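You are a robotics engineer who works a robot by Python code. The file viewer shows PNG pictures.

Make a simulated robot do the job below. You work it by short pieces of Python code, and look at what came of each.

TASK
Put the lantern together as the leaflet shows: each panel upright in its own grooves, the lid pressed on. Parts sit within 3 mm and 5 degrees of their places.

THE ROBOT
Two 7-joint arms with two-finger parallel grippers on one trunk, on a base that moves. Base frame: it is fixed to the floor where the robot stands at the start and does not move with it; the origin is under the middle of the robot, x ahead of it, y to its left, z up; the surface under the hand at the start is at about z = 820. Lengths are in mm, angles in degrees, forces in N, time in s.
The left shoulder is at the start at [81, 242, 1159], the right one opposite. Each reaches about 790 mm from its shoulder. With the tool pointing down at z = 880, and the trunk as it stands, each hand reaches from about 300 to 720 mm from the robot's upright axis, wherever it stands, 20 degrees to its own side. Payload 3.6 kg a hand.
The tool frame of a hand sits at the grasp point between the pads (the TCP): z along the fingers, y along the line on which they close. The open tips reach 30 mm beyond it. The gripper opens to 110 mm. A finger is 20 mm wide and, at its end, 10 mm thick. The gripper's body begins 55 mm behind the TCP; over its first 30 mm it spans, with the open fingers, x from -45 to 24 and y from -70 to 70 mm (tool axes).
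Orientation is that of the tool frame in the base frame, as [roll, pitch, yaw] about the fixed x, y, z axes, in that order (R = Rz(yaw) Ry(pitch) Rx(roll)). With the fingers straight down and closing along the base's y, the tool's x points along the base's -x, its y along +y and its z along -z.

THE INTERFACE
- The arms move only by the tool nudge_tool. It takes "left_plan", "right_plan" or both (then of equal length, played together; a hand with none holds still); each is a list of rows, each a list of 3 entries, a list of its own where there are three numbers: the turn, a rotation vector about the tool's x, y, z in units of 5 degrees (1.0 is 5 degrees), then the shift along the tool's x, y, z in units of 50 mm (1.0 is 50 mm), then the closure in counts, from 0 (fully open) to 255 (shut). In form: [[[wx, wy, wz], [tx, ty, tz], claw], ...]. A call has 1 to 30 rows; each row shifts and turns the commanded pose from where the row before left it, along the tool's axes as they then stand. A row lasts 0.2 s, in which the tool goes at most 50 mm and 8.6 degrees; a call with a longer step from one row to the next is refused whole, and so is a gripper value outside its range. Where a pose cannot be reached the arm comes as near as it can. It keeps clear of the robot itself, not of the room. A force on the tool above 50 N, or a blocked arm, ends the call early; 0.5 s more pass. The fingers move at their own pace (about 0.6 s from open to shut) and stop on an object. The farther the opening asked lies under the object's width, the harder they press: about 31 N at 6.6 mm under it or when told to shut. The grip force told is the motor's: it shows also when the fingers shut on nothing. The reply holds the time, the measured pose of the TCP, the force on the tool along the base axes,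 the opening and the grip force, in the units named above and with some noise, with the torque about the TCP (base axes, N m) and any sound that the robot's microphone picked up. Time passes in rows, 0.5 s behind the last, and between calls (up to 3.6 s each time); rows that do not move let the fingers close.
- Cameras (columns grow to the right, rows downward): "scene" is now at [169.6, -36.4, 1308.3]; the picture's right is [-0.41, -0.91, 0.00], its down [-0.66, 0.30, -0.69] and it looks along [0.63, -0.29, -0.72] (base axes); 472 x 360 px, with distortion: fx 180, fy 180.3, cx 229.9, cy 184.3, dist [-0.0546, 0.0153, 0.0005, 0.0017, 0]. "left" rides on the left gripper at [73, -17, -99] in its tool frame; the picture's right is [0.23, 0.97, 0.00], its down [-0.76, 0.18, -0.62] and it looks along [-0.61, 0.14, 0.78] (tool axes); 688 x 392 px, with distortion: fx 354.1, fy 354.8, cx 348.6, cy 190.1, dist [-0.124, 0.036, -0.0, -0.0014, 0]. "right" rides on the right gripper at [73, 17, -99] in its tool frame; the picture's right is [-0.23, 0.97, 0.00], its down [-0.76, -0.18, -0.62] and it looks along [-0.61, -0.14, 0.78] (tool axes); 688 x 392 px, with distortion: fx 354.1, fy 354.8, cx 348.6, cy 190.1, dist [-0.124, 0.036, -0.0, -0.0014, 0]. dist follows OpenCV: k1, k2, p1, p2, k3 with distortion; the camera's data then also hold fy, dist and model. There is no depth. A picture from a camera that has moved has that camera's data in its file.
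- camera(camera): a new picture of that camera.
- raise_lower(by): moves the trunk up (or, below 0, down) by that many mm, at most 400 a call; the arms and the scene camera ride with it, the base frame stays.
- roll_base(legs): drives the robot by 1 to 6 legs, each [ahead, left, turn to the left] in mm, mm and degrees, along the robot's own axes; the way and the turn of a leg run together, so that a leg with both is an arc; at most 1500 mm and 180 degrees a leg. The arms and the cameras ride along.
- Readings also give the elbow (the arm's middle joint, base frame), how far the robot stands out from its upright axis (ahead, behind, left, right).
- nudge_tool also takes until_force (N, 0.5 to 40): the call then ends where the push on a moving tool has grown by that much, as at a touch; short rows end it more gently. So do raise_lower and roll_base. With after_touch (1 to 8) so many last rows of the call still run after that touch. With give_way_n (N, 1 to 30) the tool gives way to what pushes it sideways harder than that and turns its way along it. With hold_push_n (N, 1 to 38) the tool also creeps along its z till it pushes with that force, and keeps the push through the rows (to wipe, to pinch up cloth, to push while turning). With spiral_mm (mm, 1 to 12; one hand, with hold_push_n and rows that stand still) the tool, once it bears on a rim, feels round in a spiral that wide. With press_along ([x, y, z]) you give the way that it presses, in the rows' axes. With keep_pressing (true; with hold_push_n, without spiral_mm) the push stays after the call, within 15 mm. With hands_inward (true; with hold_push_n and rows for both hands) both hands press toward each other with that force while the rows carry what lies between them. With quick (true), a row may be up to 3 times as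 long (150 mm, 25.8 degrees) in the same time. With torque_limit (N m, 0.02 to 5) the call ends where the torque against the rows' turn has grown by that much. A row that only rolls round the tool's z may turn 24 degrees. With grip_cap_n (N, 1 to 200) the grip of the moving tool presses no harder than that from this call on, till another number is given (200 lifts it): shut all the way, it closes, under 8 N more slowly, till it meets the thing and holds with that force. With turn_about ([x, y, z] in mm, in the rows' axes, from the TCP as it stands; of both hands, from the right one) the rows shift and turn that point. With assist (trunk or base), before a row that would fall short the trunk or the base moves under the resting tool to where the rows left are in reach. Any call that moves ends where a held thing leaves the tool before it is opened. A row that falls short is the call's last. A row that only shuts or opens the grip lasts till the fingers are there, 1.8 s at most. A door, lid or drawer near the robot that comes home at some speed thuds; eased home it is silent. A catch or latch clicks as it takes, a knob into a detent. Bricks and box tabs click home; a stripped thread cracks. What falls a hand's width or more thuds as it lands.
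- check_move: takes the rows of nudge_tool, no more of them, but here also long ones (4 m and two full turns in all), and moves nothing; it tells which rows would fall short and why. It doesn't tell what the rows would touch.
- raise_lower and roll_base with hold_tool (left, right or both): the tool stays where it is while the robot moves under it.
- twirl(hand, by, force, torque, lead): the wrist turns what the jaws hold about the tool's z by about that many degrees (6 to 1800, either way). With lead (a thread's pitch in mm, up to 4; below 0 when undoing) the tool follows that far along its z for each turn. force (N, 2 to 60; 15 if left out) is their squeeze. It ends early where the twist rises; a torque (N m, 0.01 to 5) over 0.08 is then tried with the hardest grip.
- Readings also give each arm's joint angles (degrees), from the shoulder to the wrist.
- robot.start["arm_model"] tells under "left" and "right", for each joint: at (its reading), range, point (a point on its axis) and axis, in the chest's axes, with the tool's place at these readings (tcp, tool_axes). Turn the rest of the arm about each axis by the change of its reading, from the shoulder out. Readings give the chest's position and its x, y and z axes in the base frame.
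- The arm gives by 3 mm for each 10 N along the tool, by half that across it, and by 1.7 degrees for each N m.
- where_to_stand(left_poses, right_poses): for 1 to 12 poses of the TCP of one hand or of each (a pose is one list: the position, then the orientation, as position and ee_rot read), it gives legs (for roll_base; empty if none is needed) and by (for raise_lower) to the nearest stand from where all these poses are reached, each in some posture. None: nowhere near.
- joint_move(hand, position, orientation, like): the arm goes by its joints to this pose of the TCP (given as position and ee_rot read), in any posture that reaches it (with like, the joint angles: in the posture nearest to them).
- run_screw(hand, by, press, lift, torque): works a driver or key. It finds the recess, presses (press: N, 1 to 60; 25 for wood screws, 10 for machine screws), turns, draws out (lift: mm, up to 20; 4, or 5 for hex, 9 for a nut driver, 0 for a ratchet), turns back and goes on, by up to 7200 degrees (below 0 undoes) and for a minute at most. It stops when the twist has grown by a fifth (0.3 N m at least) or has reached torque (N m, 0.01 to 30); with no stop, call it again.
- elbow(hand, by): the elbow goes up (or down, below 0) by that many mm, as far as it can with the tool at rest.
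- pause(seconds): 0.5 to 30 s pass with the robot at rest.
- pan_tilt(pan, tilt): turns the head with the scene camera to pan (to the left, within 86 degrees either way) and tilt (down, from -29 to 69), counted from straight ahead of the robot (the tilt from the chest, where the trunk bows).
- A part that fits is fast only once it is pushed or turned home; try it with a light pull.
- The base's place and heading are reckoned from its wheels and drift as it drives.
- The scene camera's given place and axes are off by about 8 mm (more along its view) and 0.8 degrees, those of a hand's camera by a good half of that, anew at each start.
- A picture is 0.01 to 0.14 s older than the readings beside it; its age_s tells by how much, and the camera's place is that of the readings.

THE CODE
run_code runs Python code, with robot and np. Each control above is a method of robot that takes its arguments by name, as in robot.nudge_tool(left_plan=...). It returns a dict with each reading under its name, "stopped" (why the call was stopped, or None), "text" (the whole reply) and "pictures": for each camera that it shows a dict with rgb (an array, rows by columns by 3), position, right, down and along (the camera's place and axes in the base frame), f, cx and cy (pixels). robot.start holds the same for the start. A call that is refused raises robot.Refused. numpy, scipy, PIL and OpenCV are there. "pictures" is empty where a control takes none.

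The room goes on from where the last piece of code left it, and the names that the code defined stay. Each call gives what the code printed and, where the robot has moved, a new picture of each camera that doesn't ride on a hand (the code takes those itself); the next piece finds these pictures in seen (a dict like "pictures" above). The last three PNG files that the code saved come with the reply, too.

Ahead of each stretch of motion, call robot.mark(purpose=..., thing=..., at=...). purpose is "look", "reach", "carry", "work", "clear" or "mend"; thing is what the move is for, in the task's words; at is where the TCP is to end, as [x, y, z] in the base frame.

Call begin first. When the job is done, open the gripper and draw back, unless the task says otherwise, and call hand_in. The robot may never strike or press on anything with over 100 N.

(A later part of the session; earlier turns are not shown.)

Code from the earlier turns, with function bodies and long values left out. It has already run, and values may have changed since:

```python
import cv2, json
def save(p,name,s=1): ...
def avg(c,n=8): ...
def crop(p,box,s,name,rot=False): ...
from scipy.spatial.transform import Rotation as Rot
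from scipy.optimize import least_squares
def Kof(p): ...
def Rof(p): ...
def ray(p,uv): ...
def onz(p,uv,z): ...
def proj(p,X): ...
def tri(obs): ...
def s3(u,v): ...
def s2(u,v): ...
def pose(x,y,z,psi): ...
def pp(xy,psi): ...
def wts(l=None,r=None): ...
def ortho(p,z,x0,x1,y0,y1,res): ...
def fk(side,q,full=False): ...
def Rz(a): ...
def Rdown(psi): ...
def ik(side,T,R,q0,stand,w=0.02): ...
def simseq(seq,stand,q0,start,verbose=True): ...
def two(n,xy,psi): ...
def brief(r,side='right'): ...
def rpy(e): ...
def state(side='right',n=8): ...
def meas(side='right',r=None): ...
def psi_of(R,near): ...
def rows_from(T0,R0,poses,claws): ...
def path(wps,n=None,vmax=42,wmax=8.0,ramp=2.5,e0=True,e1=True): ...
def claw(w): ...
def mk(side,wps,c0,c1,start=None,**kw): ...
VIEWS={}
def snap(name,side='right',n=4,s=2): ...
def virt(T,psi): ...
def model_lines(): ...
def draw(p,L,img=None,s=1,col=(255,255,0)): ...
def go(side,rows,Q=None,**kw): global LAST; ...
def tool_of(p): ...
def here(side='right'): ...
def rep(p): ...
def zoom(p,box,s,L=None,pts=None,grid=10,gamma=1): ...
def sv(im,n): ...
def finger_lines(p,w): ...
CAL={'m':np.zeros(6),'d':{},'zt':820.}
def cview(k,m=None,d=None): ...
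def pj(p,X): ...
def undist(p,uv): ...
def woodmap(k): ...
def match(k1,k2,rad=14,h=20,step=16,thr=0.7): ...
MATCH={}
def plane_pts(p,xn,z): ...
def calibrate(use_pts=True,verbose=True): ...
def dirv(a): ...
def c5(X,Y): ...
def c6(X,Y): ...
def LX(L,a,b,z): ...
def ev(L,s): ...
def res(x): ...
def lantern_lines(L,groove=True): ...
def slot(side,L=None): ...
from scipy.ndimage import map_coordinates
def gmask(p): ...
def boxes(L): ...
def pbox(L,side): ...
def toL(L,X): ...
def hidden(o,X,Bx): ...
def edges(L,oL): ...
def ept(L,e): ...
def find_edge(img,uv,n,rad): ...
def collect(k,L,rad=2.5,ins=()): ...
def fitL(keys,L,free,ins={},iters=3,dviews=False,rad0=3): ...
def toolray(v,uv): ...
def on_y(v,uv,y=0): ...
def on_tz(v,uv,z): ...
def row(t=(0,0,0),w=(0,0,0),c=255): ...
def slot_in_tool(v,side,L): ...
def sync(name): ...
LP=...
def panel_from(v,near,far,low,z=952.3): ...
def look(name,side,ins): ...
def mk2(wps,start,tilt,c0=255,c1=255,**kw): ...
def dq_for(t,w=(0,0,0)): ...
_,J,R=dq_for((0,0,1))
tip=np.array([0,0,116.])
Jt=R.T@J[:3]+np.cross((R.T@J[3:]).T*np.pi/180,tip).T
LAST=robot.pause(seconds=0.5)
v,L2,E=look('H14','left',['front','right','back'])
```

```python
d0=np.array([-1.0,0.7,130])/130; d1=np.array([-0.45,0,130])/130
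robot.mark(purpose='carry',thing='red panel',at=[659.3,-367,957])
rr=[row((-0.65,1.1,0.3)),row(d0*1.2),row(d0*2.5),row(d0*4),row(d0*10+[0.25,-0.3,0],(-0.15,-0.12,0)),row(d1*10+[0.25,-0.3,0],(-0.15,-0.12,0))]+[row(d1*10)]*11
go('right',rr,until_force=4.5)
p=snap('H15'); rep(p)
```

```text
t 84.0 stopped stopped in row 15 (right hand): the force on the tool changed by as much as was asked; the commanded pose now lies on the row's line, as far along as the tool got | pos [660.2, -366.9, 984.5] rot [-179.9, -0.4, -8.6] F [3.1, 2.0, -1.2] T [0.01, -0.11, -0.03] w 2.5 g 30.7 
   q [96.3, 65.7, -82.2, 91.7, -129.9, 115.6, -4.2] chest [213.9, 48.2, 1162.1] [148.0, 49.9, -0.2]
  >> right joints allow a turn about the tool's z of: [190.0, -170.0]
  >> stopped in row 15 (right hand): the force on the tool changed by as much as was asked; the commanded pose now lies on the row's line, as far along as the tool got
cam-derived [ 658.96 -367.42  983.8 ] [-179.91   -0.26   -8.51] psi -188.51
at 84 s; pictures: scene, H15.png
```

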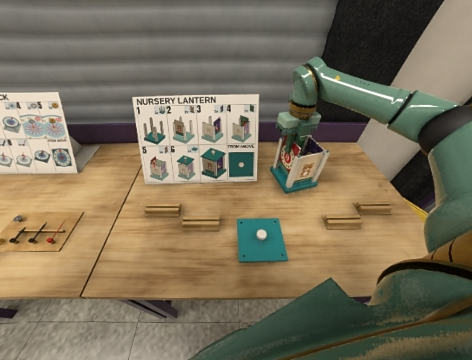

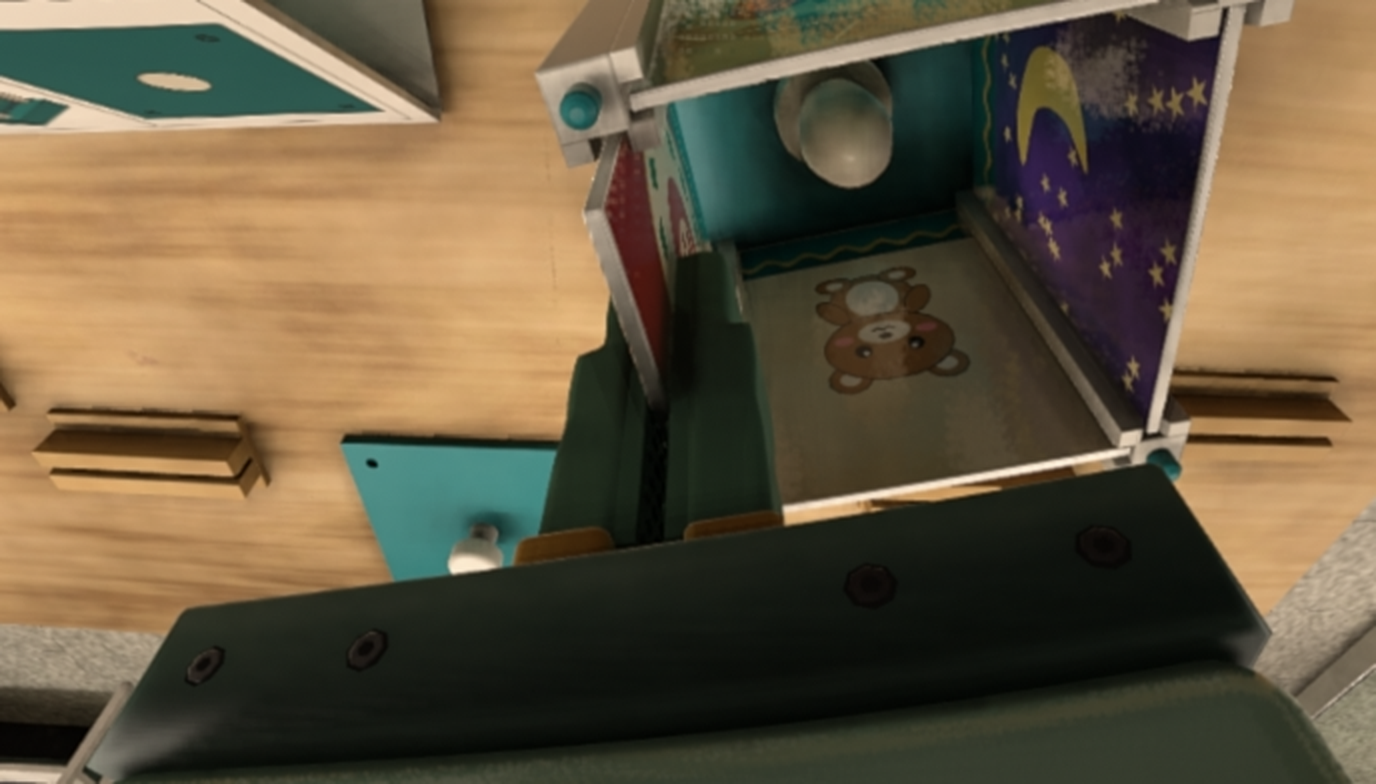

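```python
robot.mark(purpose='carry',thing='red panel',at=[659.7,-367,956])
d1=np.array([-0.2,0,130])/130
go('right',[row((0.6,-0.5,3))]+[row(d1*10)]*3,until_force=6)
p=snap('H16'); rep(p)
```

```text
t 86.1 stopped stopped in row 4 (right hand): the force on the tool changed by as much as was asked; the commanded pose now lies on the row's line, as far along as the tool got | pos [660.1, -366.1, 956.5] rot [180.0, -0.4, -8.6] F [-0.9, -1.1, 1.3] T [-0.05, -0.06, 0.0] w 2.5 g 31.6 
   q [92.2, 65.3, -81.8, 91.4, -129.3, 111.1, -1.8] chest [213.1, 48.1, 1162.1] [147.9, 49.9, -0.2]
  >> right joints allow a turn about the tool's z of: [190.0, -170.0]
  >> stopped in row 4 (right hand): the force on the tool changed by as much as was asked; the commanded pose now lies on the row's line, as far along as the tool got
cam-derived [ 659.85 -366.02  955.63] [-179.93   -0.23   -8.6 ] psi -188.60
at 86 s; pictures: scene, H16.png
```

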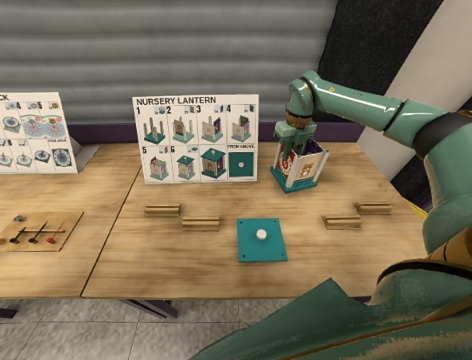

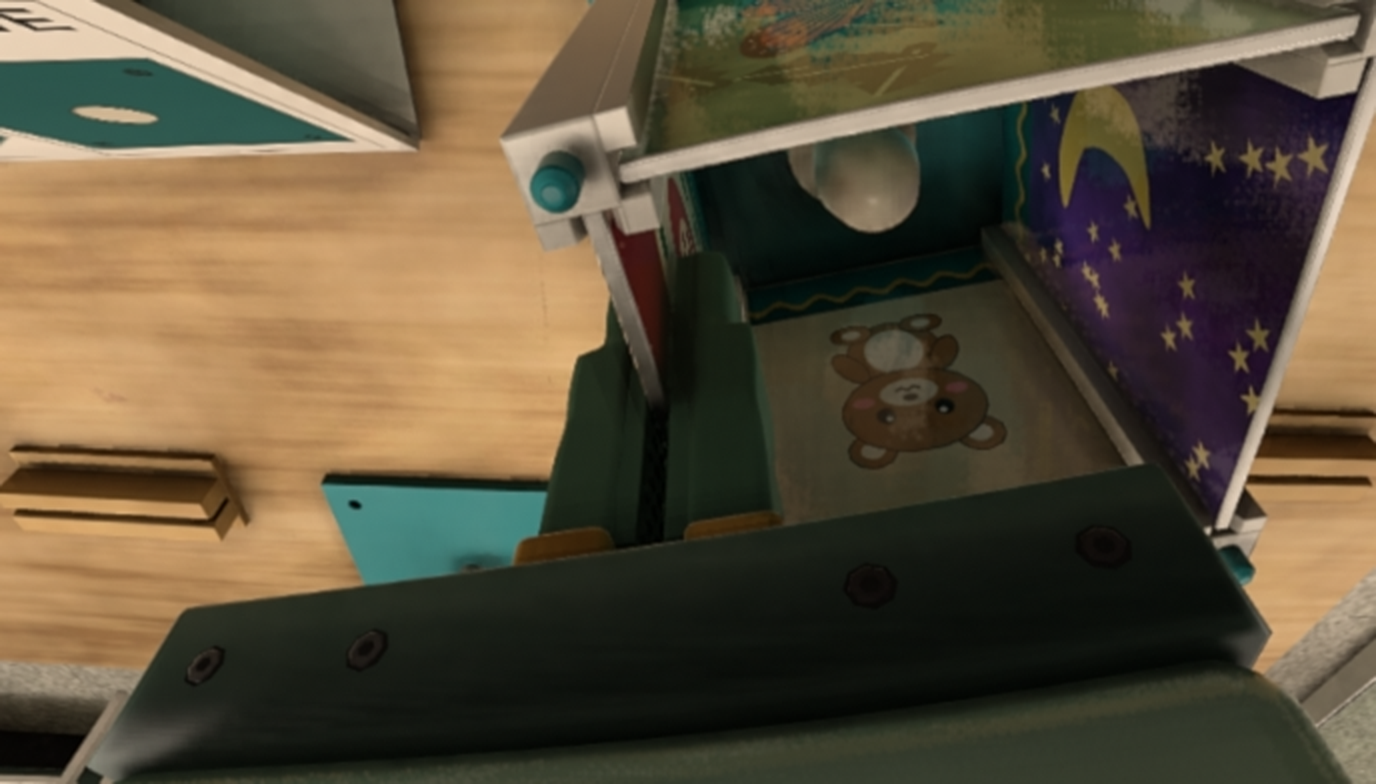

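```python
for k in VIEWS:
    if 'Tn' not in VIEWS[k]: VIEWS[k]['Tn'],VIEWS[k]['Rn']=tool_of(VIEWS[k])
for pr in [('H4','H11'),('R1b','H11'),('R0','H11'),('H11','H16'),('H4','H16'),('R2','H11')]: MATCH[pr]=match(*pr,rad=7); print(pr,len(MATCH[pr]),end=' ')
calibrate(verbose=False); print(CAL['m'],CAL['zt'])
h4,h11,r1,r0=[cview(k) for k in('H4','H11','R1b','R0')]
print('hole far-left',tri([(h4,s2(307,376)),(h11,s2(430,345)),(r1,s2(810,131)),(r0,s2(903,320))]))
print('hole far-right',tri([(h4,s2(455,379)),(r1,s2(640,100)),(r0,s2(765,297))]))
print('hole near-left',tri([(h4,s2(348,482)),(h11,s2(458,461)),(r0,s2(959,187))]))
print('hole near-right',tri([(h4,s2(480,486)),(r0,s2(804,156))]))
print('knob top',tri([(h4,s2(388,458)),(h11,s2(512,432)),(r1,s2(747,35)),(r0,s2(864,261))]))
sv(np.hstack([zoom(cview('A2'),(150,240,200,290),12),zoom(h11,(232,190,282,240),12)]),'a.png')
```

```text
('H4', 'H11') 184 ('R1b', 'H11') 110 ('R0', 'H11') 99 ('H11', 'H16') 71 ('H4', 'H16') 71 ('R2', 'H11') 45 [ 4.55  4.97 -0.66 -0.15  0.09  0.06] 818.4068106887817
hole far-left (array([ 555.8 , -145.08,  826.52]), [0.1, 0.2, 0.4, 0.3])
hole far-right (array([ 514.26, -239.86,  826.17]), [0.5, 0.3, 0.2])
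hole near-left (array([ 460.62, -103.2 ,  826.9 ]), [0.3, 0.3, 0.1])
hole near-right (array([ 419.06, -198.36,  826.48]), [0.3, 0.3])
knob top (array([ 487.13, -171.99,  850.55]), [0.7, 0.1, 0.7, 0.2])
at 86 s; pictures: a.png
```

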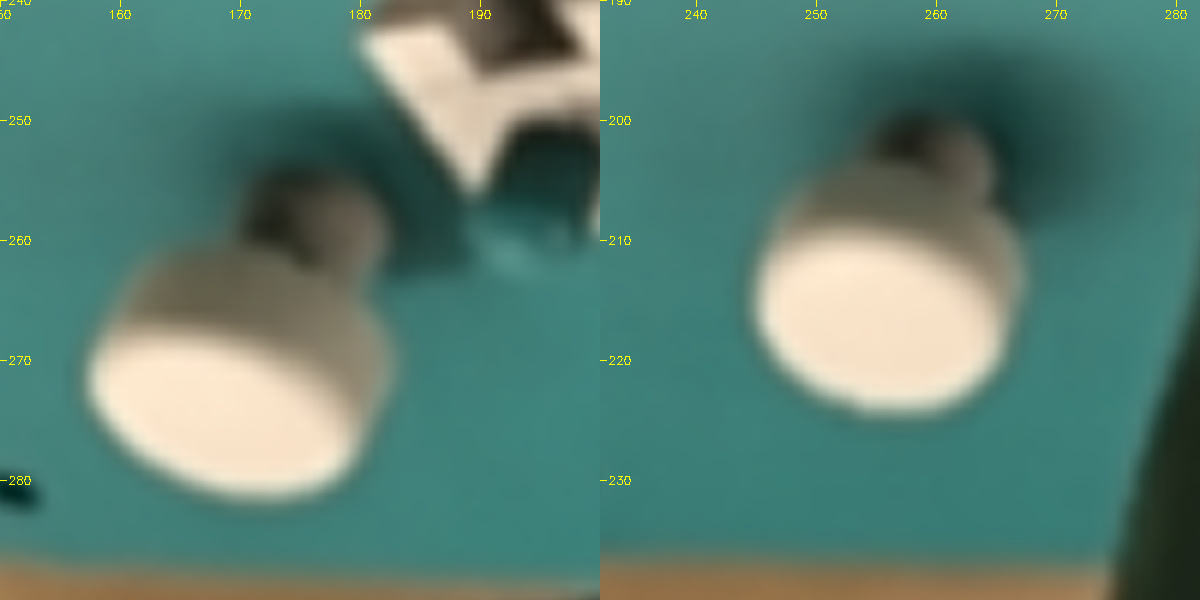

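```python
v=cview('H16'); up=v['Rt'].T@np.array([0,0,1.])
robot.mark(purpose='clear',thing='red panel',at=[659.8,-366,1018])
go('right',[row(c=claw(24)),row(up*12,c=claw(24)),row(up*28,c=claw(28)),row(up*22,c=claw(32))])
p=snap('A4'); rep(p)
LC=np.array([487.4,-171.6]); ps=-203.7
hv=LC+12*dirv(ps+180)
rr,Q=mk('right',[[600,-295,1015,-194],[520,-200,955,-201.5],[*hv,915,ps],[*hv,898,ps]],claw(32),claw(56),start=sync('A4'),vmax=40,ramp=2.5)
ck=robot.check_move(right_plan=rr)['text']; print(Q,len(rr),ck)
if ck.startswith('every row'):
    robot.mark(purpose='reach',thing='lid',at=[float(hv[0]),float(hv[1]),898])
    go('right',rr,Q); p=snap('E1'); rep(p)
```

```text
t 87.7 stopped None | pos [661.5, -368.1, 1018.4] rot [180.0, -0.4, -8.6] F [-0.3, -1.0, 0.3] T [-0.01, 0.02, 0.01] w 32.2 g 0.0 
   q [101.3, 65.1, -82.7, 90.5, -131.3, 121.7, -8.0] chest [213.4, 47.9, 1162.1] [148.0, 49.9, -0.2]
  >> right joints allow a turn about the tool's z of: [200.0, -170.0]
cam-derived [ 659.67 -368.7  1018.63] [-179.94   -0.3    -8.58] psi -188.58
[[ 655.25 -363.17 1018.61 -188.97]
 [ 641.96 -346.59 1018.27 -190.17]
 [ 619.71 -319.07 1016.91 -192.19]
 [ 597.31 -291.74 1014.62 -194.25]
 [ 575.44 -265.29 1006.25 -196.26]
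 [ 554.86 -240.6   991.47 -198.17]
 [ 535.44 -217.69  972.73 -200.  ]
 [ 516.89 -196.54  951.24 -201.81]
 [ 500.44 -178.63  925.81 -203.49]
 [ 498.39 -176.42  905.08 -203.7 ]
 [ 498.39 -176.42  898.   -203.7 ]] 11 every row is in reach
t 90.3 stopped None | pos [497.9, -174.3, 898.8] rot [179.6, 0.3, -24.1] F [-0.1, 0.1, -0.4] T [0.01, -0.02, 0.0] w 56.2 g 0.0 
   q [75.6, 59.0, -79.2, 136.6, -142.3, 112.7, 63.1] chest [213.3, 48.0, 1162.1] [148.0, 49.9, -0.2]
  >> right joints allow a turn about the tool's z of: [130.0, -260.0]
cam-derived [ 498.65 -175.    897.76] [179.59   0.38 -23.87] psi -203.87
at 90 s; pictures: scene, A4.png, E1.png
```

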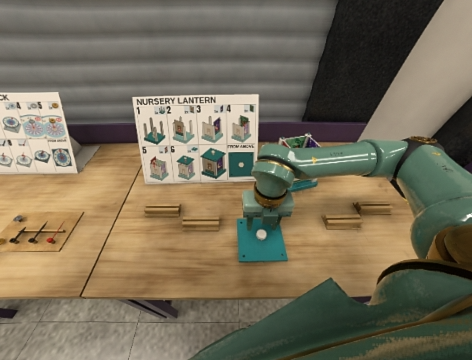

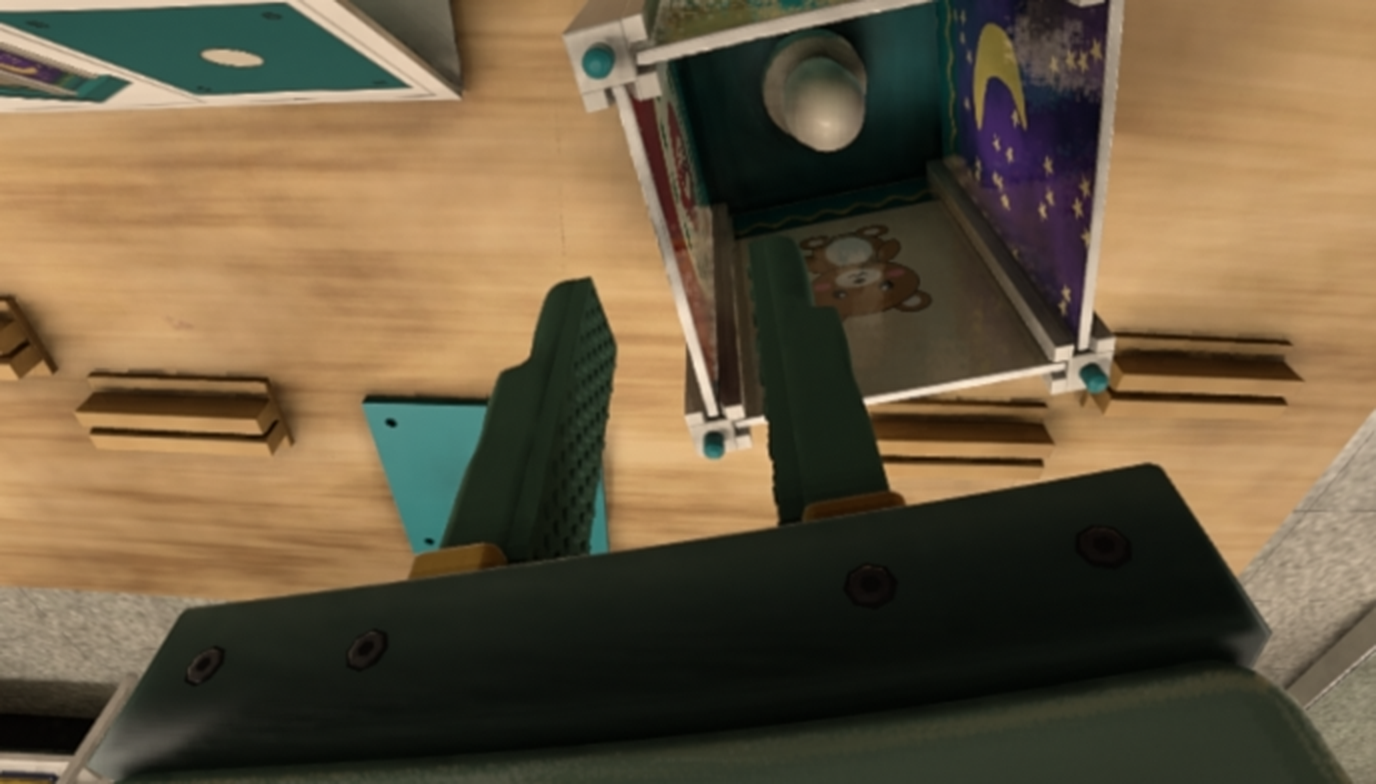

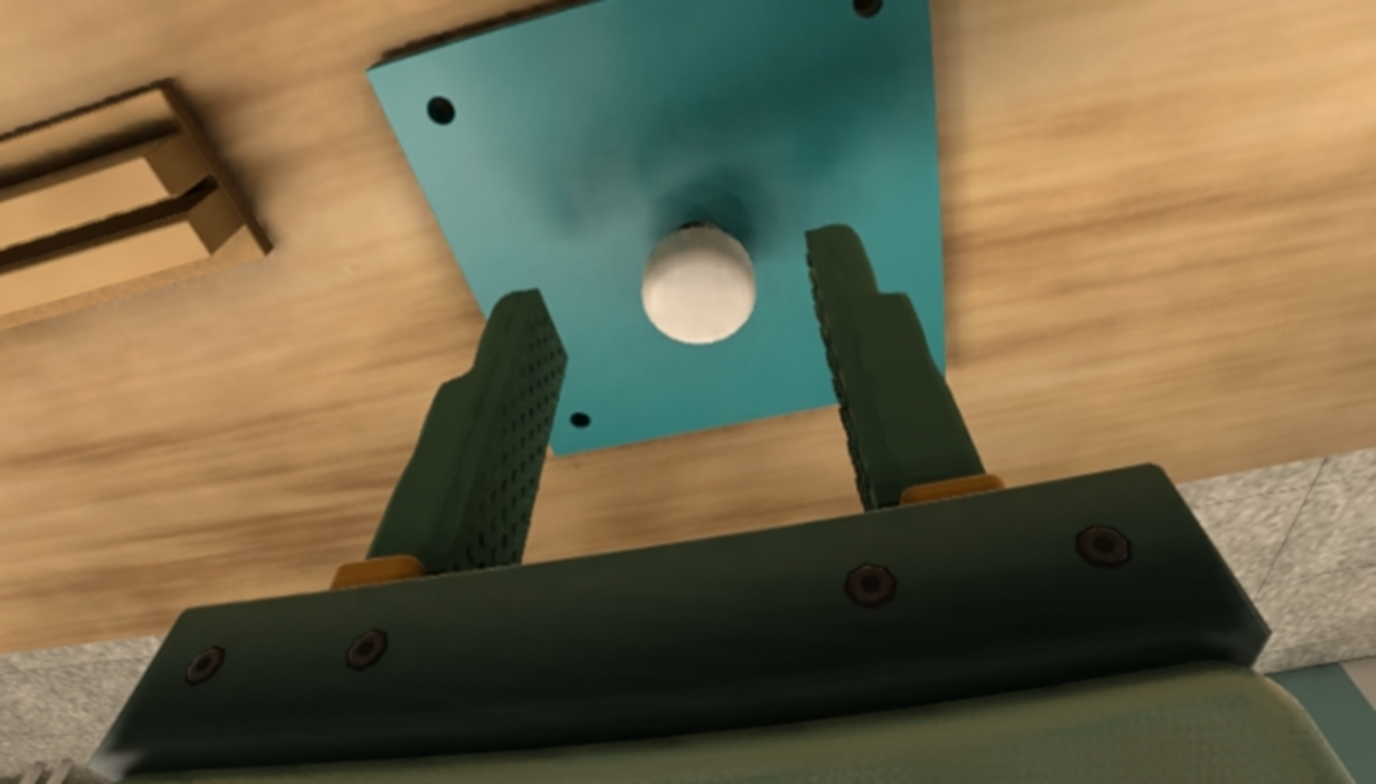

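```python
for k in VIEWS:
    if 'Tn' not in VIEWS[k]: VIEWS[k]['Tn'],VIEWS[k]['Rn']=tool_of(VIEWS[k])
for pr in [('H11','E1'),('R0','E1'),('H4','E1'),('H11','A4'),('H4','A4'),('R1b','A4'),('A2','A4')]: MATCH[pr]=match(*pr,rad=7); print(pr,len(MATCH[pr]),end=' ')
calibrate(verbose=False); print(CAL['m'],CAL['zt'],CAL['d'].get('E1'))
def hole_center(v,uv0,rad):
    img=v['rgb'].astype(float); c=np.array(uv0,float); an=np.linspace(0,2*np.pi,32,endpoint=False); n=np.c_[np.cos(an),np.sin(an)]
    for it in range(2):
        s=np.arange(rad*0.45,rad*1.6,0.2); q=c+s[None,:,None]*n[:,None]
        pr=map_coordinates(img[...,1]+img[...,2]-1.5*img[...,0],[q[...,1],q[...,0]],order=1,mode='nearest'); g=pr[:,6:]-pr[:,:-6]
        P_=c+s[3:-3][g.argmax(1)][:,None]*n; P_=P_[P_[:,1]>1]
        e=cv2.fitEllipse(P_.astype(np.float32)); c=np.array(e[0])
    return c,e[1]
v=cview('E1'); Hs=[]
for uv,r in [(s2(440,110),6.7),(s2(580,420),4.3),(s2(867,3),7)]:
    c,ax=hole_center(v,uv,r); X=onz(v,c,826.5); Hs.append(X); print(c,ax,X)
Hs=np.array(Hs); print(np.linalg.norm(Hs[0]-Hs[1]),np.linalg.norm(Hs[0]-Hs[2]),(Hs[1]+Hs[2])/2,np.degrees(np.arctan2(*(Hs[0]-Hs[1])[1::-1])))
for uv in [(366,70),(555,454)]: print(onz(v,s2(*uv),826.5))
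print('knob',tri([(v,s2(699,295)),(cview('H11'),(255.2,216.8)),(cview('A2'),(168.6,274.8))]))
print('knob dia',[np.linalg.norm(onz(v,s2(642,292),z)-onz(v,s2(756,292),z)) for z in(850,854)])
print(v['Tt'],Rot.from_matrix(v['Rt']).as_euler('xyz',degrees=True))
sv(zoom(v,(305,95,395,185),10),'a.png')
```

```text
('H11', 'E1') 0 ('R0', 'E1') 59 ('H4', 'E1') 6 ('H11', 'A4') 133 ('H4', 'A4') 132 ('R1b', 'A4') 94 ('A2', 'A4') 99 [ 4.55  4.96 -0.65 -0.15  0.09  0.06] 818.3086615192367 [-0.05  0.74  1.35  0.01  0.01 -0.07]
[219.96  54.89] (12.274826049804688, 14.730770111083984) [ 555.92 -145.1   826.5 ]
[289.54 209.68] (6.833284854888916, 9.009758949279785) [ 461.13 -103.48  826.5 ]
[433.66   0.03] (14.236865997314453, 16.935903549194336) [ 514.31 -240.13  826.5 ]
103.52081299951365 103.74963720743945 [ 487.72 -171.81  826.5 ] -23.70181003870497
[ 573.87 -138.48  826.5 ]
[454.87 -86.11 826.5 ]
knob (array([ 488.58, -172.95,  854.08]), [0.4, 0.2, 0.4])
knob dia [np.float64(27.892993975000284), np.float64(27.141107980238914)]
[ 498.6  -174.26  899.11] [179.6    0.39 -23.94]
at 90 s; pictures: a.png
```

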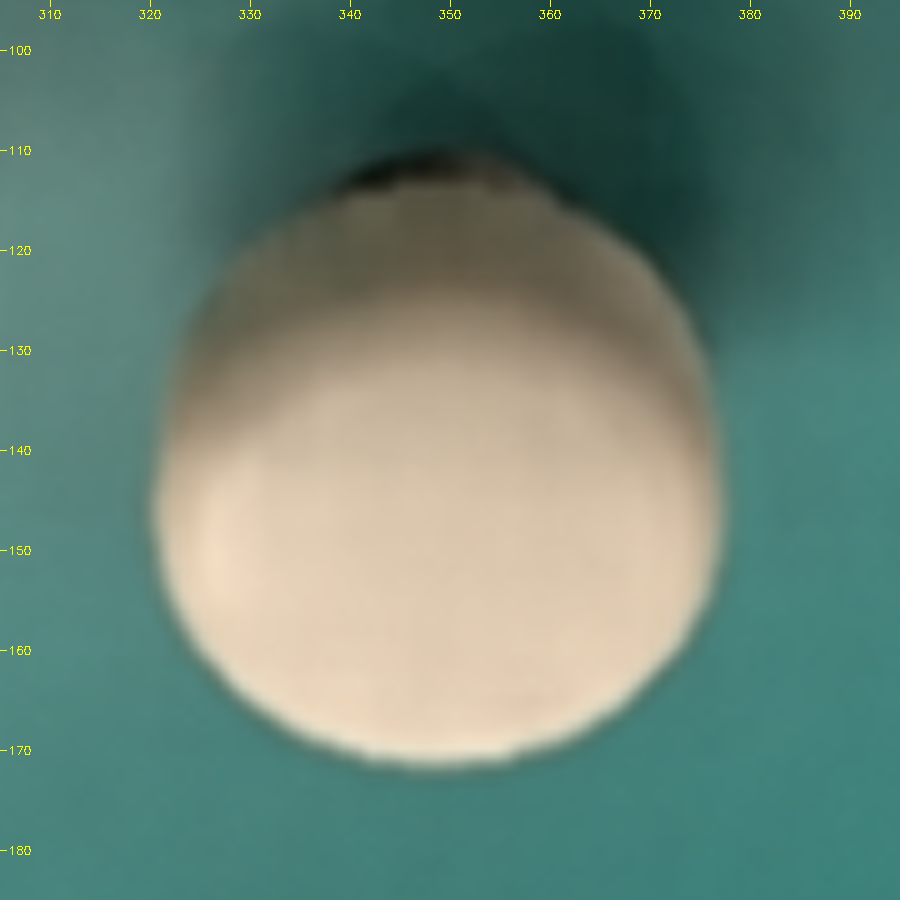

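```python
LC=np.array([487.7,-171.8]); ps=-203.7
rr,Q=mk('right',[[*(LC+3*dirv(ps+180)),884,ps],[*LC,872,ps],[*LC,858.5,ps]],claw(56),claw(42),start=sync('E1'),vmax=12,ramp=1.5)
rr+=[row()]
ck=robot.check_move(right_plan=rr)['text']; print(Q,len(rr),ck)
assert ck.startswith('every row')
robot.mark(purpose='reach',thing='lid',at=[float(LC[0]),float(LC[1]),858.5])
go('right',rr,Q); p=snap('G5'); rep(p)
```

```text
[[ 496.33 -174.02  895.91 -203.86]
 [ 490.96 -173.14  885.49 -203.7 ]
 [ 487.84 -171.88  874.21 -203.7 ]
 [ 487.7  -171.8   862.43 -203.7 ]
 [ 487.7  -171.8   858.5  -203.7 ]] 6 every row is in reach
t 93.0 stopped None | pos [488.4, -171.7, 859.6] rot [-179.8, 0.0, -23.4] F [-0.6, 1.7, 4.3] T [0.24, -0.07, -0.01] w 26.4 g 31.2 
   q [69.5, 58.8, -82.0, 136.1, -147.9, 107.2, 65.6] chest [213.2, 48.3, 1162.2] [148.0, 49.9, -0.2]
  >> right joints allow a turn about the tool's z of: [120.0, -270.0]
cam-derived [ 488.6  -171.15  859.4 ] [-179.81    0.03  -23.34] psi -203.34
at 93 s; pictures: scene, G5.png
```

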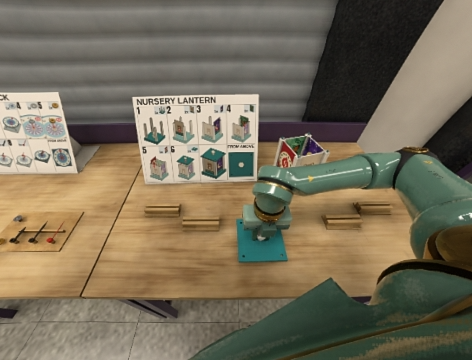

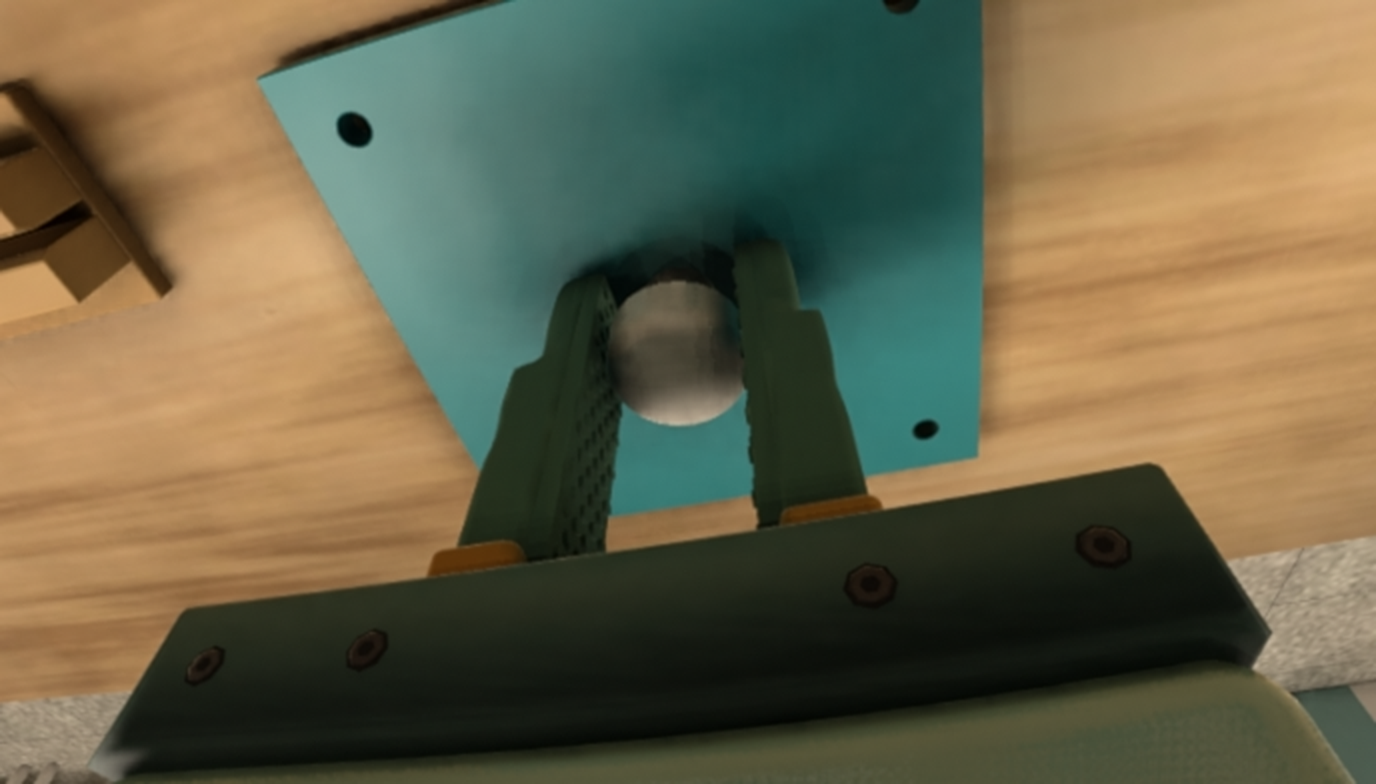

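```python
ALL=['front','right','back','left']
for k,ins in [('A2',ALL[:2]),('A3',ALL[:3]),('H11',ALL[:3]),('H16',ALL),('A4',ALL)]: L2,ob=fitL([k],LP,['cx','cy','yaw'],ins={k:ins})
LA,ob=fitL(['A4'],LP,['cx','cy','yaw','zt'],ins={'A4':ALL})
LA0,_=fitL(['A4'],LP,['cx','cy','yaw'],ins={'A4':ALL})
a4=cview('A4')
def circ(c,r,n=16):
    a=np.linspace(0,2*np.pi,n+1); P_=np.array(c)+np.c_[r*np.cos(a),r*np.sin(a),0*a]; return [(P_[i],P_[i+1]) for i in range(n)]
def pin_lines(L):
    o=[]
    for a in(-1,1):
        for b in(-1,1): o+=circ(LX(L,a*51.9,b*51.9,L['zt']),3)+circ(LX(L,a*51.9,b*51.9,L['zt']+5),3)
    return o
Ls=lantern_lines(LA0,False)+pin_lines(LA0)
sv(np.hstack([zoom(a4,b,8,Ls) for b in[(275,0,335,60),(330,185,390,245),(510,145,570,205)]]),'a.png')
ps=LA0['yaw']-180; tg=np.array([LA0['cx'],LA0['cy']]); s0=sync('G5')[0]
wps=[[*s0[:2],885,-203.4],[505,-198,975,-201],[545,-255,1038,-197],[620,-370,1042,-190.5],[*tg,1038,ps],[*tg,1027,ps]]
rr,Q=mk2(wps,sync('G5'),0,vmax=34,ramp=3)
ck=robot.check_move(right_plan=rr)['text']; print(Q,len(rr),ck)
```

```text
['A2'] {'A2': 90} {'cx': (649.32, 0.06), 'cy': (-415.21, 0.08), 'yaw': (-8.87, 0.04)} med res px 0.25
['A3'] {'A3': 58} {'cx': (649.45, 0.07), 'cy': (-416.21, 0.05), 'yaw': (-8.78, 0.05)} med res px 0.06
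['H11'] {'H11': 16} {'cx': (649.25, 0.18), 'cy': (-415.34, 0.11), 'yaw': (-8.83, 0.11)} med res px 0.13
['H16'] {'H16': 20} {'cx': (649.08, 0.05), 'cy': (-415.36, 0.08), 'yaw': (-8.69, 0.08)} med res px 0.11
['A4'] {'A4': 27} {'cx': (649.11, 0.1), 'cy': (-415.37, 0.08), 'yaw': (-8.66, 0.08)} med res px 0.16
['A4'] {'A4': 27} {'cx': (649.24, 0.1), 'cy': (-415.45, 0.07), 'yaw': (-8.72, 0.07), 'zt': (972.76, 0.16)} med res px 0.12
['A4'] {'A4': 27} {'cx': (649.11, 0.1), 'cy': (-415.37, 0.08), 'yaw': (-8.66, 0.08)} med res px 0.16
[[ 488.6  -171.15  864.8  -203.37]
 [ 488.6  -171.15  881.02 -203.4 ]
 [ 489.98 -173.47  907.84 -203.18]
 [ 495.21 -182.19  938.6  -202.38]
 [ 502.76 -194.45  967.64 -201.3 ]
 [ 512.41 -208.95  994.97 -200.15]
 [ 524.86 -226.41 1019.25 -198.9 ]
 [ 540.57 -248.57 1036.5  -197.42]
 [ 558.6  -275.28 1039.44 -195.72]
 [ 576.37 -302.39 1040.74 -194.09]
 [ 593.98 -329.61 1041.55 -192.55]
 [ 611.54 -356.88 1041.95 -191.13]
 [ 629.1  -384.15 1041.79 -189.89]
 [ 643.67 -406.87 1040.41 -188.99]
 [ 649.11 -415.37 1032.41 -188.66]
 [ 649.11 -415.37 1027.   -188.66]] 16 every row is in reach
at 93 s; pictures: scene, a.png
```

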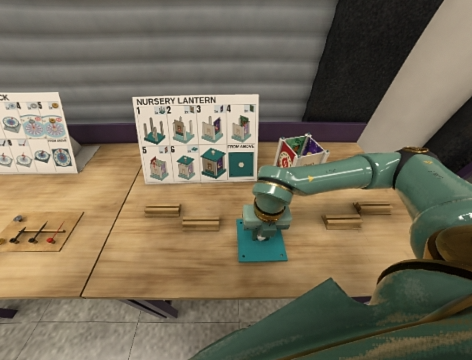

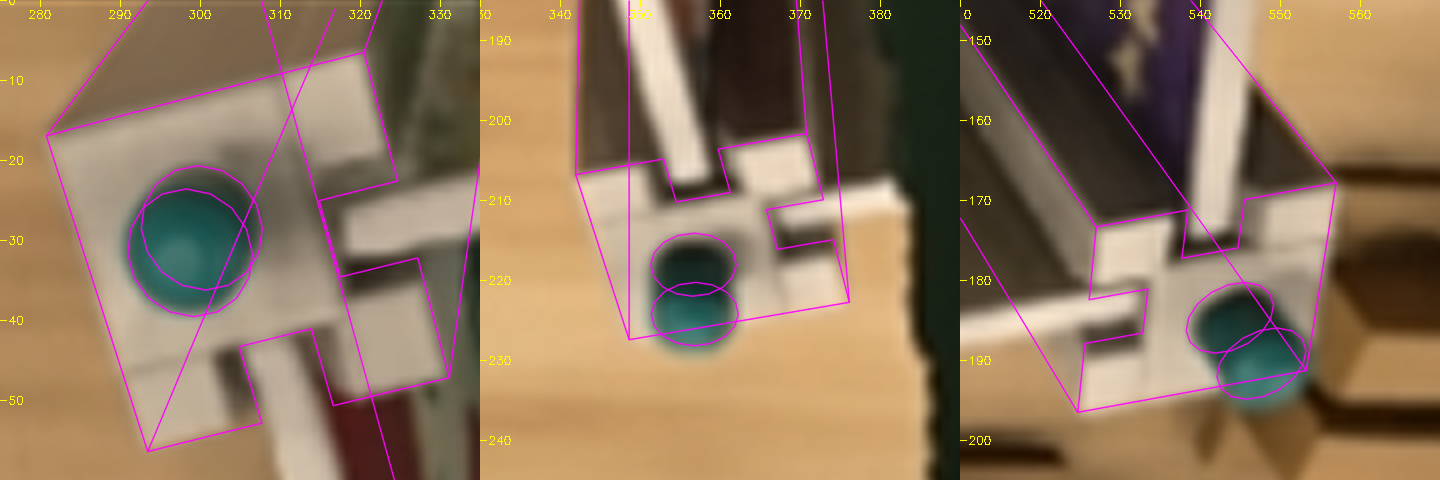

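```python
LA=dict(LP); LA.update(cx=649.2,cy=-415.4,yaw=-8.7,zt=972.5)
robot.mark(purpose='carry',thing='lid',at=[float(tg[0]),float(tg[1]),1027])
go('right',rr,Q); p=snap('K1'); rep(p)
```

```text
t 96.6 stopped None | pos [645.8, -418.1, 1029.0] rot [-179.8, -0.2, -9.0] F [0.6, 0.4, -0.6] T [-0.01, -0.01, 0.0] w 26.4 g 30.8 
   q [101.0, 69.7, -80.6, 87.5, -133.7, 124.8, -17.2] chest [213.4, 48.0, 1162.1] [148.0, 49.9, -0.2]
  >> right joints allow a turn about the tool's z of: [200.0, -160.0]
cam-derived [ 645.94 -417.71 1027.75] [-179.8    -0.24   -8.86] psi -188.86
at 97 s; pictures: scene, K1.png
```

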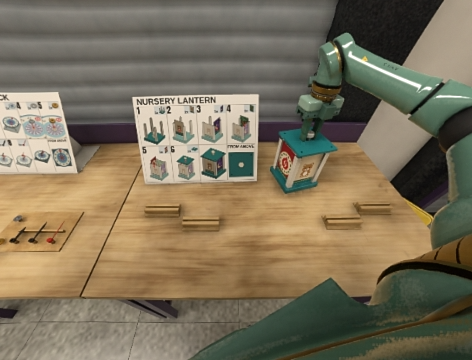

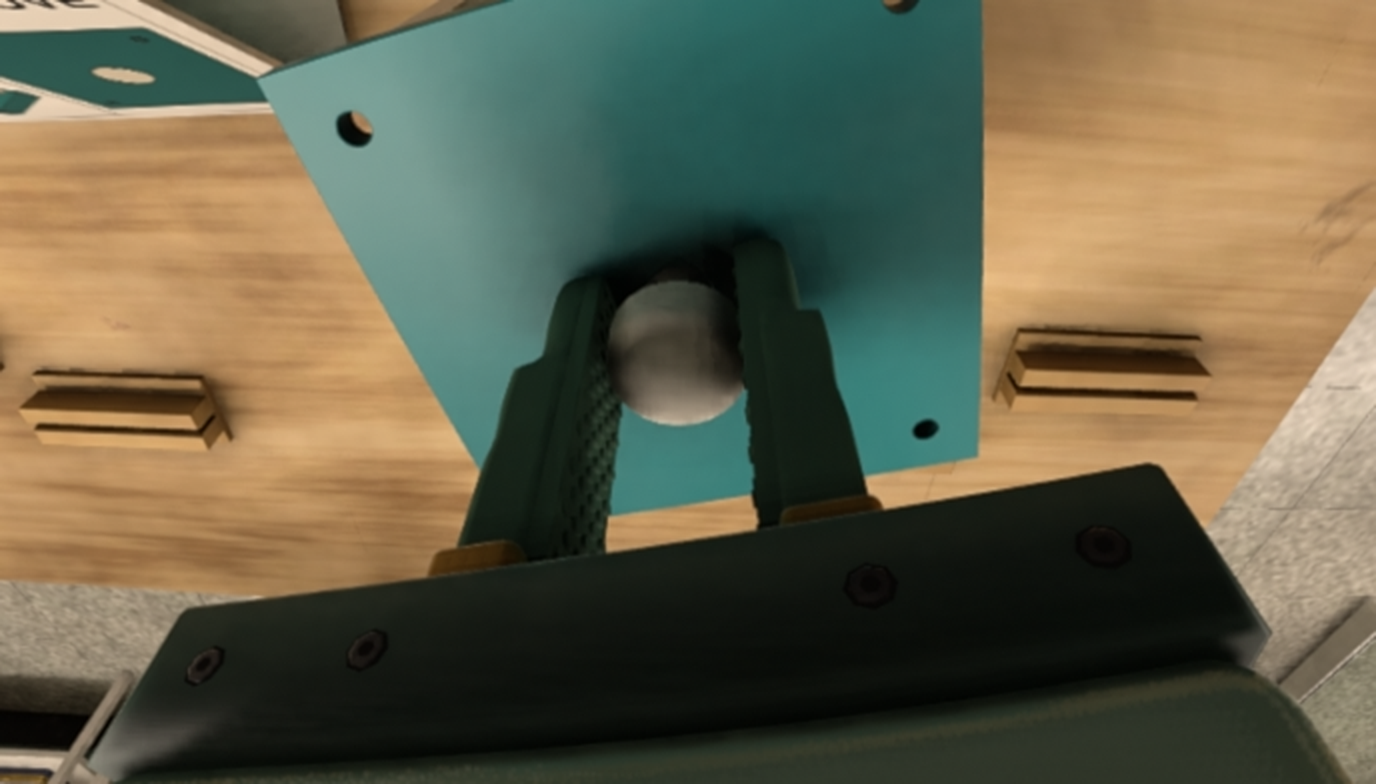

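```python
def localize(k,refs=('A4','H11','A2','H4','H16')):
    VIEWS[k]['Tn'],VIEWS[k]['Rn']=tool_of(VIEWS[k]); CAL['d'][k]=np.zeros(6); D=[]
    for rf in refs:
        M=match(rf,k,rad=6)
        if M: D.append((plane_pts(cview(rf),np.array([m[0] for m in M]),CAL['zt']),np.array([m[1] for m in M]),np.array([m[2] for m in M])))
    def res(d):
        p=cview(k,None,d); return np.concatenate([np.einsum('nij,nj->ni',W,(X-plane_pts(p,u,CAL['zt']))[:,:2]).ravel() for X,u,W in D]+[d/np.r_[[.7]*3,[.05]*3]])
    s=least_squares(res,np.zeros(6),loss='soft_l1',f_scale=2); CAL['d'][k]=s.x
    print(k,'n',[len(d[0]) for d in D],'d',s.x,'rms %.2f'%np.sqrt(np.mean(s.fun**2))); return cview(k)
def lid_edges(v,c,R,H):
    gm=gmask(v); img=v['rgb'].astype(float); out=[]
    cs=np.array([[1,1],[1,-1],[-1,-1],[-1,1]])
    for i in range(4):
        ts=np.linspace(.03,.97,40); ab=cs[i]+(cs[(i+1)%4]-cs[i])*ts[:,None]; W=c+np.c_[ab*H,0*ts]@R.T; dW=R@np.r_[cs[(i+1)%4]-cs[i],0]/2
        uv=pj(v,W); t=pj(v,W+dW)-uv; t/=np.linalg.norm(t,axis=1)[:,None]; n=np.c_[-t[:,1],t[:,0]]
        ok=(uv[:,0]>3)&(uv[:,0]<684)&(uv[:,1]>3)&(uv[:,1]<388); ii=np.clip(np.round(uv).astype(int),0,[687,391]); ok&=~gm[ii[:,1],ii[:,0]]
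        off,g,o2=find_edge(img,uv,n,3); ok&=o2&(g>25)
        out+=[(ab[j],uv[j]+off[j]*n[j],n[j]) for j in np.where(ok)[0]]
    return out
def fit_lid(v,x0,free):
    x0=np.array(x0,float)  # in tool frame: x,y,z,rx,ry,rz,H,hole
    def pose_(x): return v['Tt']+v['Rt']@x[:3],v['Rt']@Rot.from_rotvec(x[3:6],degrees=True).as_matrix()
    for it in range(3):
        c,R=pose_(x0); E=lid_edges(v,c,R,x0[6]); Hh=[]
        for ab in [(1,-1),(-1,1),(-1,-1)]:
            W=c+R@np.r_[np.array(ab)*x0[7],0]; uv=pj(v,W)[0]
            if gmask(v)[int(uv[1]),int(uv[0])] and ab==(-1,-1) and v['w']<40: continue
            if ab==(-1,1) and v['w']>40: continue
            Hh.append((ab,hole_center(v,uv,3.1*354/np.linalg.norm(W-v['position']))[0]))
        def res(y):
            x=x0.copy(); x[free]=y; c,R=pose_(x)
            r=((pj(v,c+np.c_[np.array([e[0] for e in E])*x[6],np.zeros(len(E))]@R.T)-np.array([e[1] for e in E]))*np.array([e[2] for e in E])).sum(1)
            return np.r_[r,np.concatenate([2*(pj(v,c+R@np.r_[np.array(ab)*x[7],0])[0]-uv) for ab,uv in Hh])]
        s=least_squares(res,x0[free],loss='cauchy',f_scale=.4); x0[free]=s.x
    print('lid in tool',x0,'n',len(E),'med',np.median(np.abs(s.fun)).round(2),'holes',s.fun[len(E):]/2); return x0,pose_(x0)
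g5=localize('G5',('E1','R0'))
c0=g5['Rt'].T@(np.r_[LC,826.4]-g5['Tt']); rv=Rot.from_matrix(g5['Rt'].T@Rdown(-203.7)).as_rotvec(degrees=True); print(c0,rv)
xg,(c,R)=fit_lid(g5,np.r_[c0,rv,65.2,51.85],[0,1,5,6,7]); print(c)
k1=localize('K1')
xk,(c,R)=fit_lid(k1,xg,[0,1,2,3,4,5]); 
def lid_err(v,x):
    c=v['Tt']+v['Rt']@x[:3]; R=v['Rt']@Rot.from_rotvec(x[3:6],degrees=True).as_matrix(); b=c+R@[0,0,8]
    t=v['Rt'].T@(np.array([LA['cx'],LA['cy'],LA['zt']])-b); w=Rot.from_matrix(R.T@Rdown(LA['yaw']-180)).as_rotvec(degrees=True)
    print('underside at',b,'to seat (tool)',t,'turn (tool)',w); return t,w
lid_err(k1,xk); lid_err(k1,xg)
```

```text
G5 n [19, 18] d [ 0.06 -0.73 -0.4  -0.04  0.02 -0.07] rms 0.31
[-0.91  0.39 32.6 ] [-0.15  0.03  0.29]
lid in tool [-1.44 -0.18 32.6  -0.15  0.03  0.15 65.57 51.79] n 95 med 0.13 holes [0.04 0.02 0.04 0.13]
[ 487.43 -171.07  826.4 ]
K1 n [102, 136, 121, 147, 45] d [ 0.17  0.4   0.52  0.02  0.02 -0.02] rms 0.17
lid in tool [-1.44 -0.13 32.63 -0.11  0.31  0.2  65.57 51.79] n 98 med 0.07 holes [-0.08  0.52 -0.09 -0.05]
underside at [ 644.92 -416.86  987.63] to seat (tool) [ 3.95 -2.04 15.15] turn (tool) [-0.1  -0.53 -0.38]
underside at [ 644.89 -416.81  987.66] to seat (tool) [ 3.98 -2.   15.19] turn (tool) [-0.06 -0.25 -0.33]
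at 97 s; pictures: none, as the robot has not moved
```

```python
robot.mark(purpose='carry',thing='lid',at=[650.5,-416.2,1022.3])
go('right',[row((2.4,-1.2,1),(-0.05,-0.2,-0.2)),row((1.8,-0.85,1.5),(-0.03,-0.15,-0.15)),row((0,0,1.8)),row((0,0,1.5))],until_force=3)
p=snap('K2'); rep(p); k2=localize('K2'); x2,_=fit_lid(k2,xk,[0,1,2,3,4,5]); t,w=lid_err(k2,x2)
```

```text
t 97.8 stopped None | pos [650.8, -414.2, 1019.3] rot [-180.0, 0.1, -8.4] F [-0.1, 0.3, -0.7] T [-0.01, -0.01, 0.01] w 26.4 g 31.1 
   q [99.9, 68.8, -80.7, 86.5, -133.5, 123.7, -17.0] chest [213.5, 48.0, 1162.1] [148.0, 49.9, -0.2]
  >> right joints allow a turn about the tool's z of: [200.0, -160.0]
cam-derived [ 650.46 -414.32 1019.16] [-179.87    0.25   -8.42] psi -188.42
K2 n [101, 132, 118, 141, 46] d [ 0.09 -1.1   0.25 -0.09 -0.01  0.02] rms 0.19
lid in tool [-1.43 -0.19 32.59 -0.23  0.33  0.19 65.57 51.79] n 97 med 0.08 holes [ 0.01  0.31 -0.03  0.01]
underside at [ 649.05 -415.01  978.82] to seat (tool) [0.23 0.37 6.32] turn (tool) [ 0.19 -0.1   0.11]
at 98 s; pictures: scene, K2.png
```

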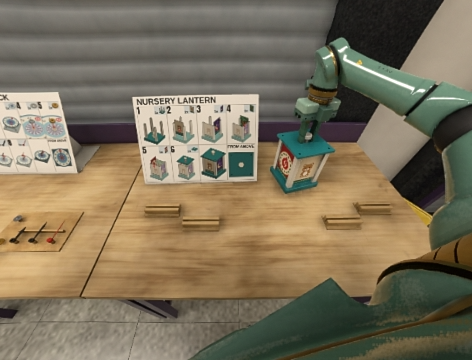

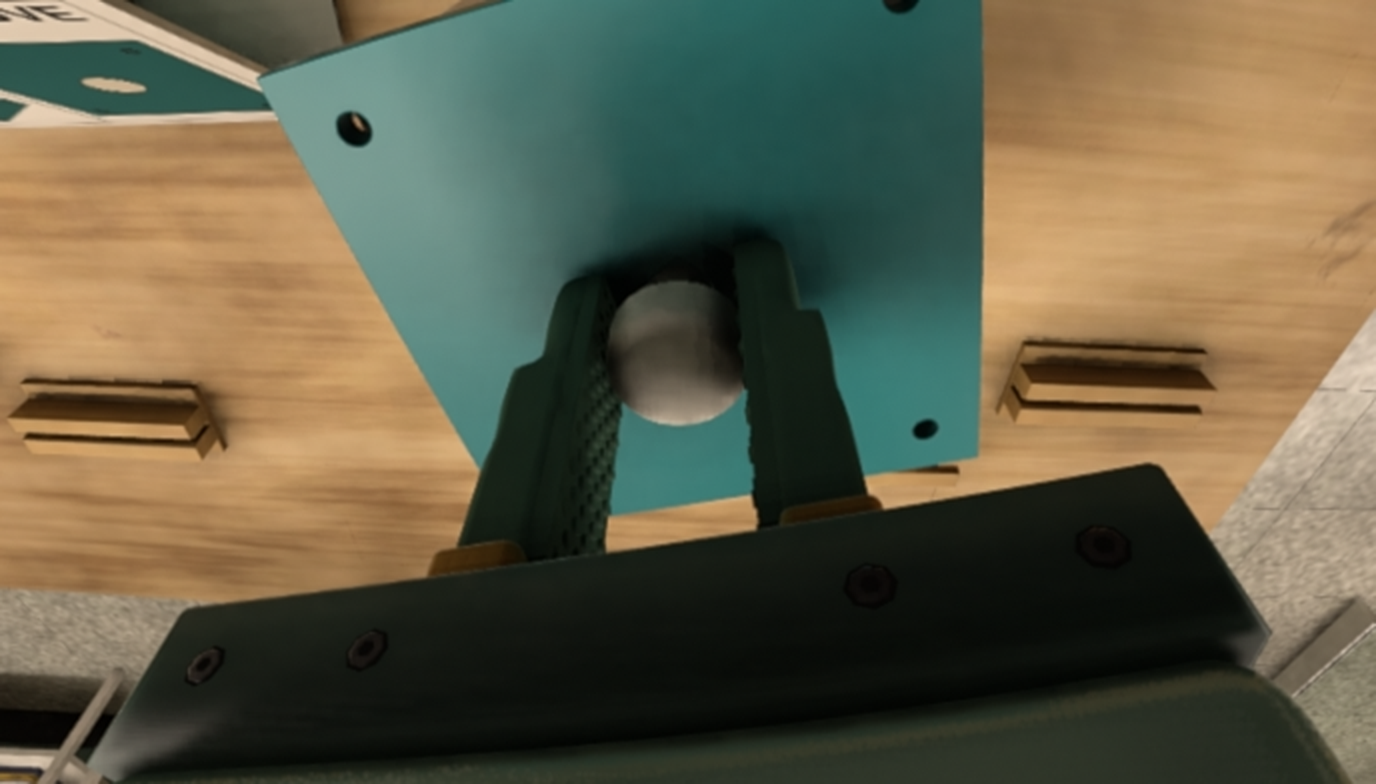

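```python
dn=k2['Rt'].T@np.array([0,0,-1.])
robot.mark(purpose='work',thing='lid',at=[650.5,-415.8,1013])
go('right',[row(dn*1.2+[0.2,0.35,0],(0.1,0,0.05))]+[row(dn*1.3)]*13,until_force=22)
p=snap('K3'); rep(p); k3=localize('K3'); x3,_=fit_lid(k3,x2,[0,1,2,3,4,5]); t,w=lid_err(k3,x3)
```

```text
t 101.0 stopped stopped in row 13 (right hand): the force on the tool changed by as much as was asked; the commanded pose now lies on the row's line, as far along as the tool got | pos [651.4, -416.5, 1013.2] rot [-180.0, 0.0, -8.5] F [-0.7, 0.5, 2.0] T [-0.01, 0.0, 0.04] w 26.4 g 31.1 
   q [98.8, 68.8, -80.3, 86.6, -133.1, 122.3, -16.3] chest [214.0, 49.0, 1161.5] [147.9, 50.0, -0.2]
  >> right joints allow a turn about the tool's z of: [200.0, -160.0]
  >> heard: snap
  >> stopped in row 13 (right hand): the force on the tool changed by as much as was asked; the commanded pose now lies on the row's line, as far along as the tool got
cam-derived [ 650.68 -416.15 1012.1 ] [-179.97    0.07   -8.5 ] psi -188.50
K3 n [101, 125, 119, 136, 48] d [ 0.13  0.32  0.91 -0.02  0.    0.  ] rms 0.19
lid in tool [-1.38 -0.22 31.92 -0.01  0.28  0.2  65.57 51.79] n 96 med 0.09 holes [-0.08  0.45  0.15  0.47]
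underside at [ 649.46 -415.4   973.1 ] to seat (tool) [-0.26  0.04  0.6 ] turn (tool) [ 0.  -0.2  0. ]
at 101 s; pictures: scene, K3.png
```

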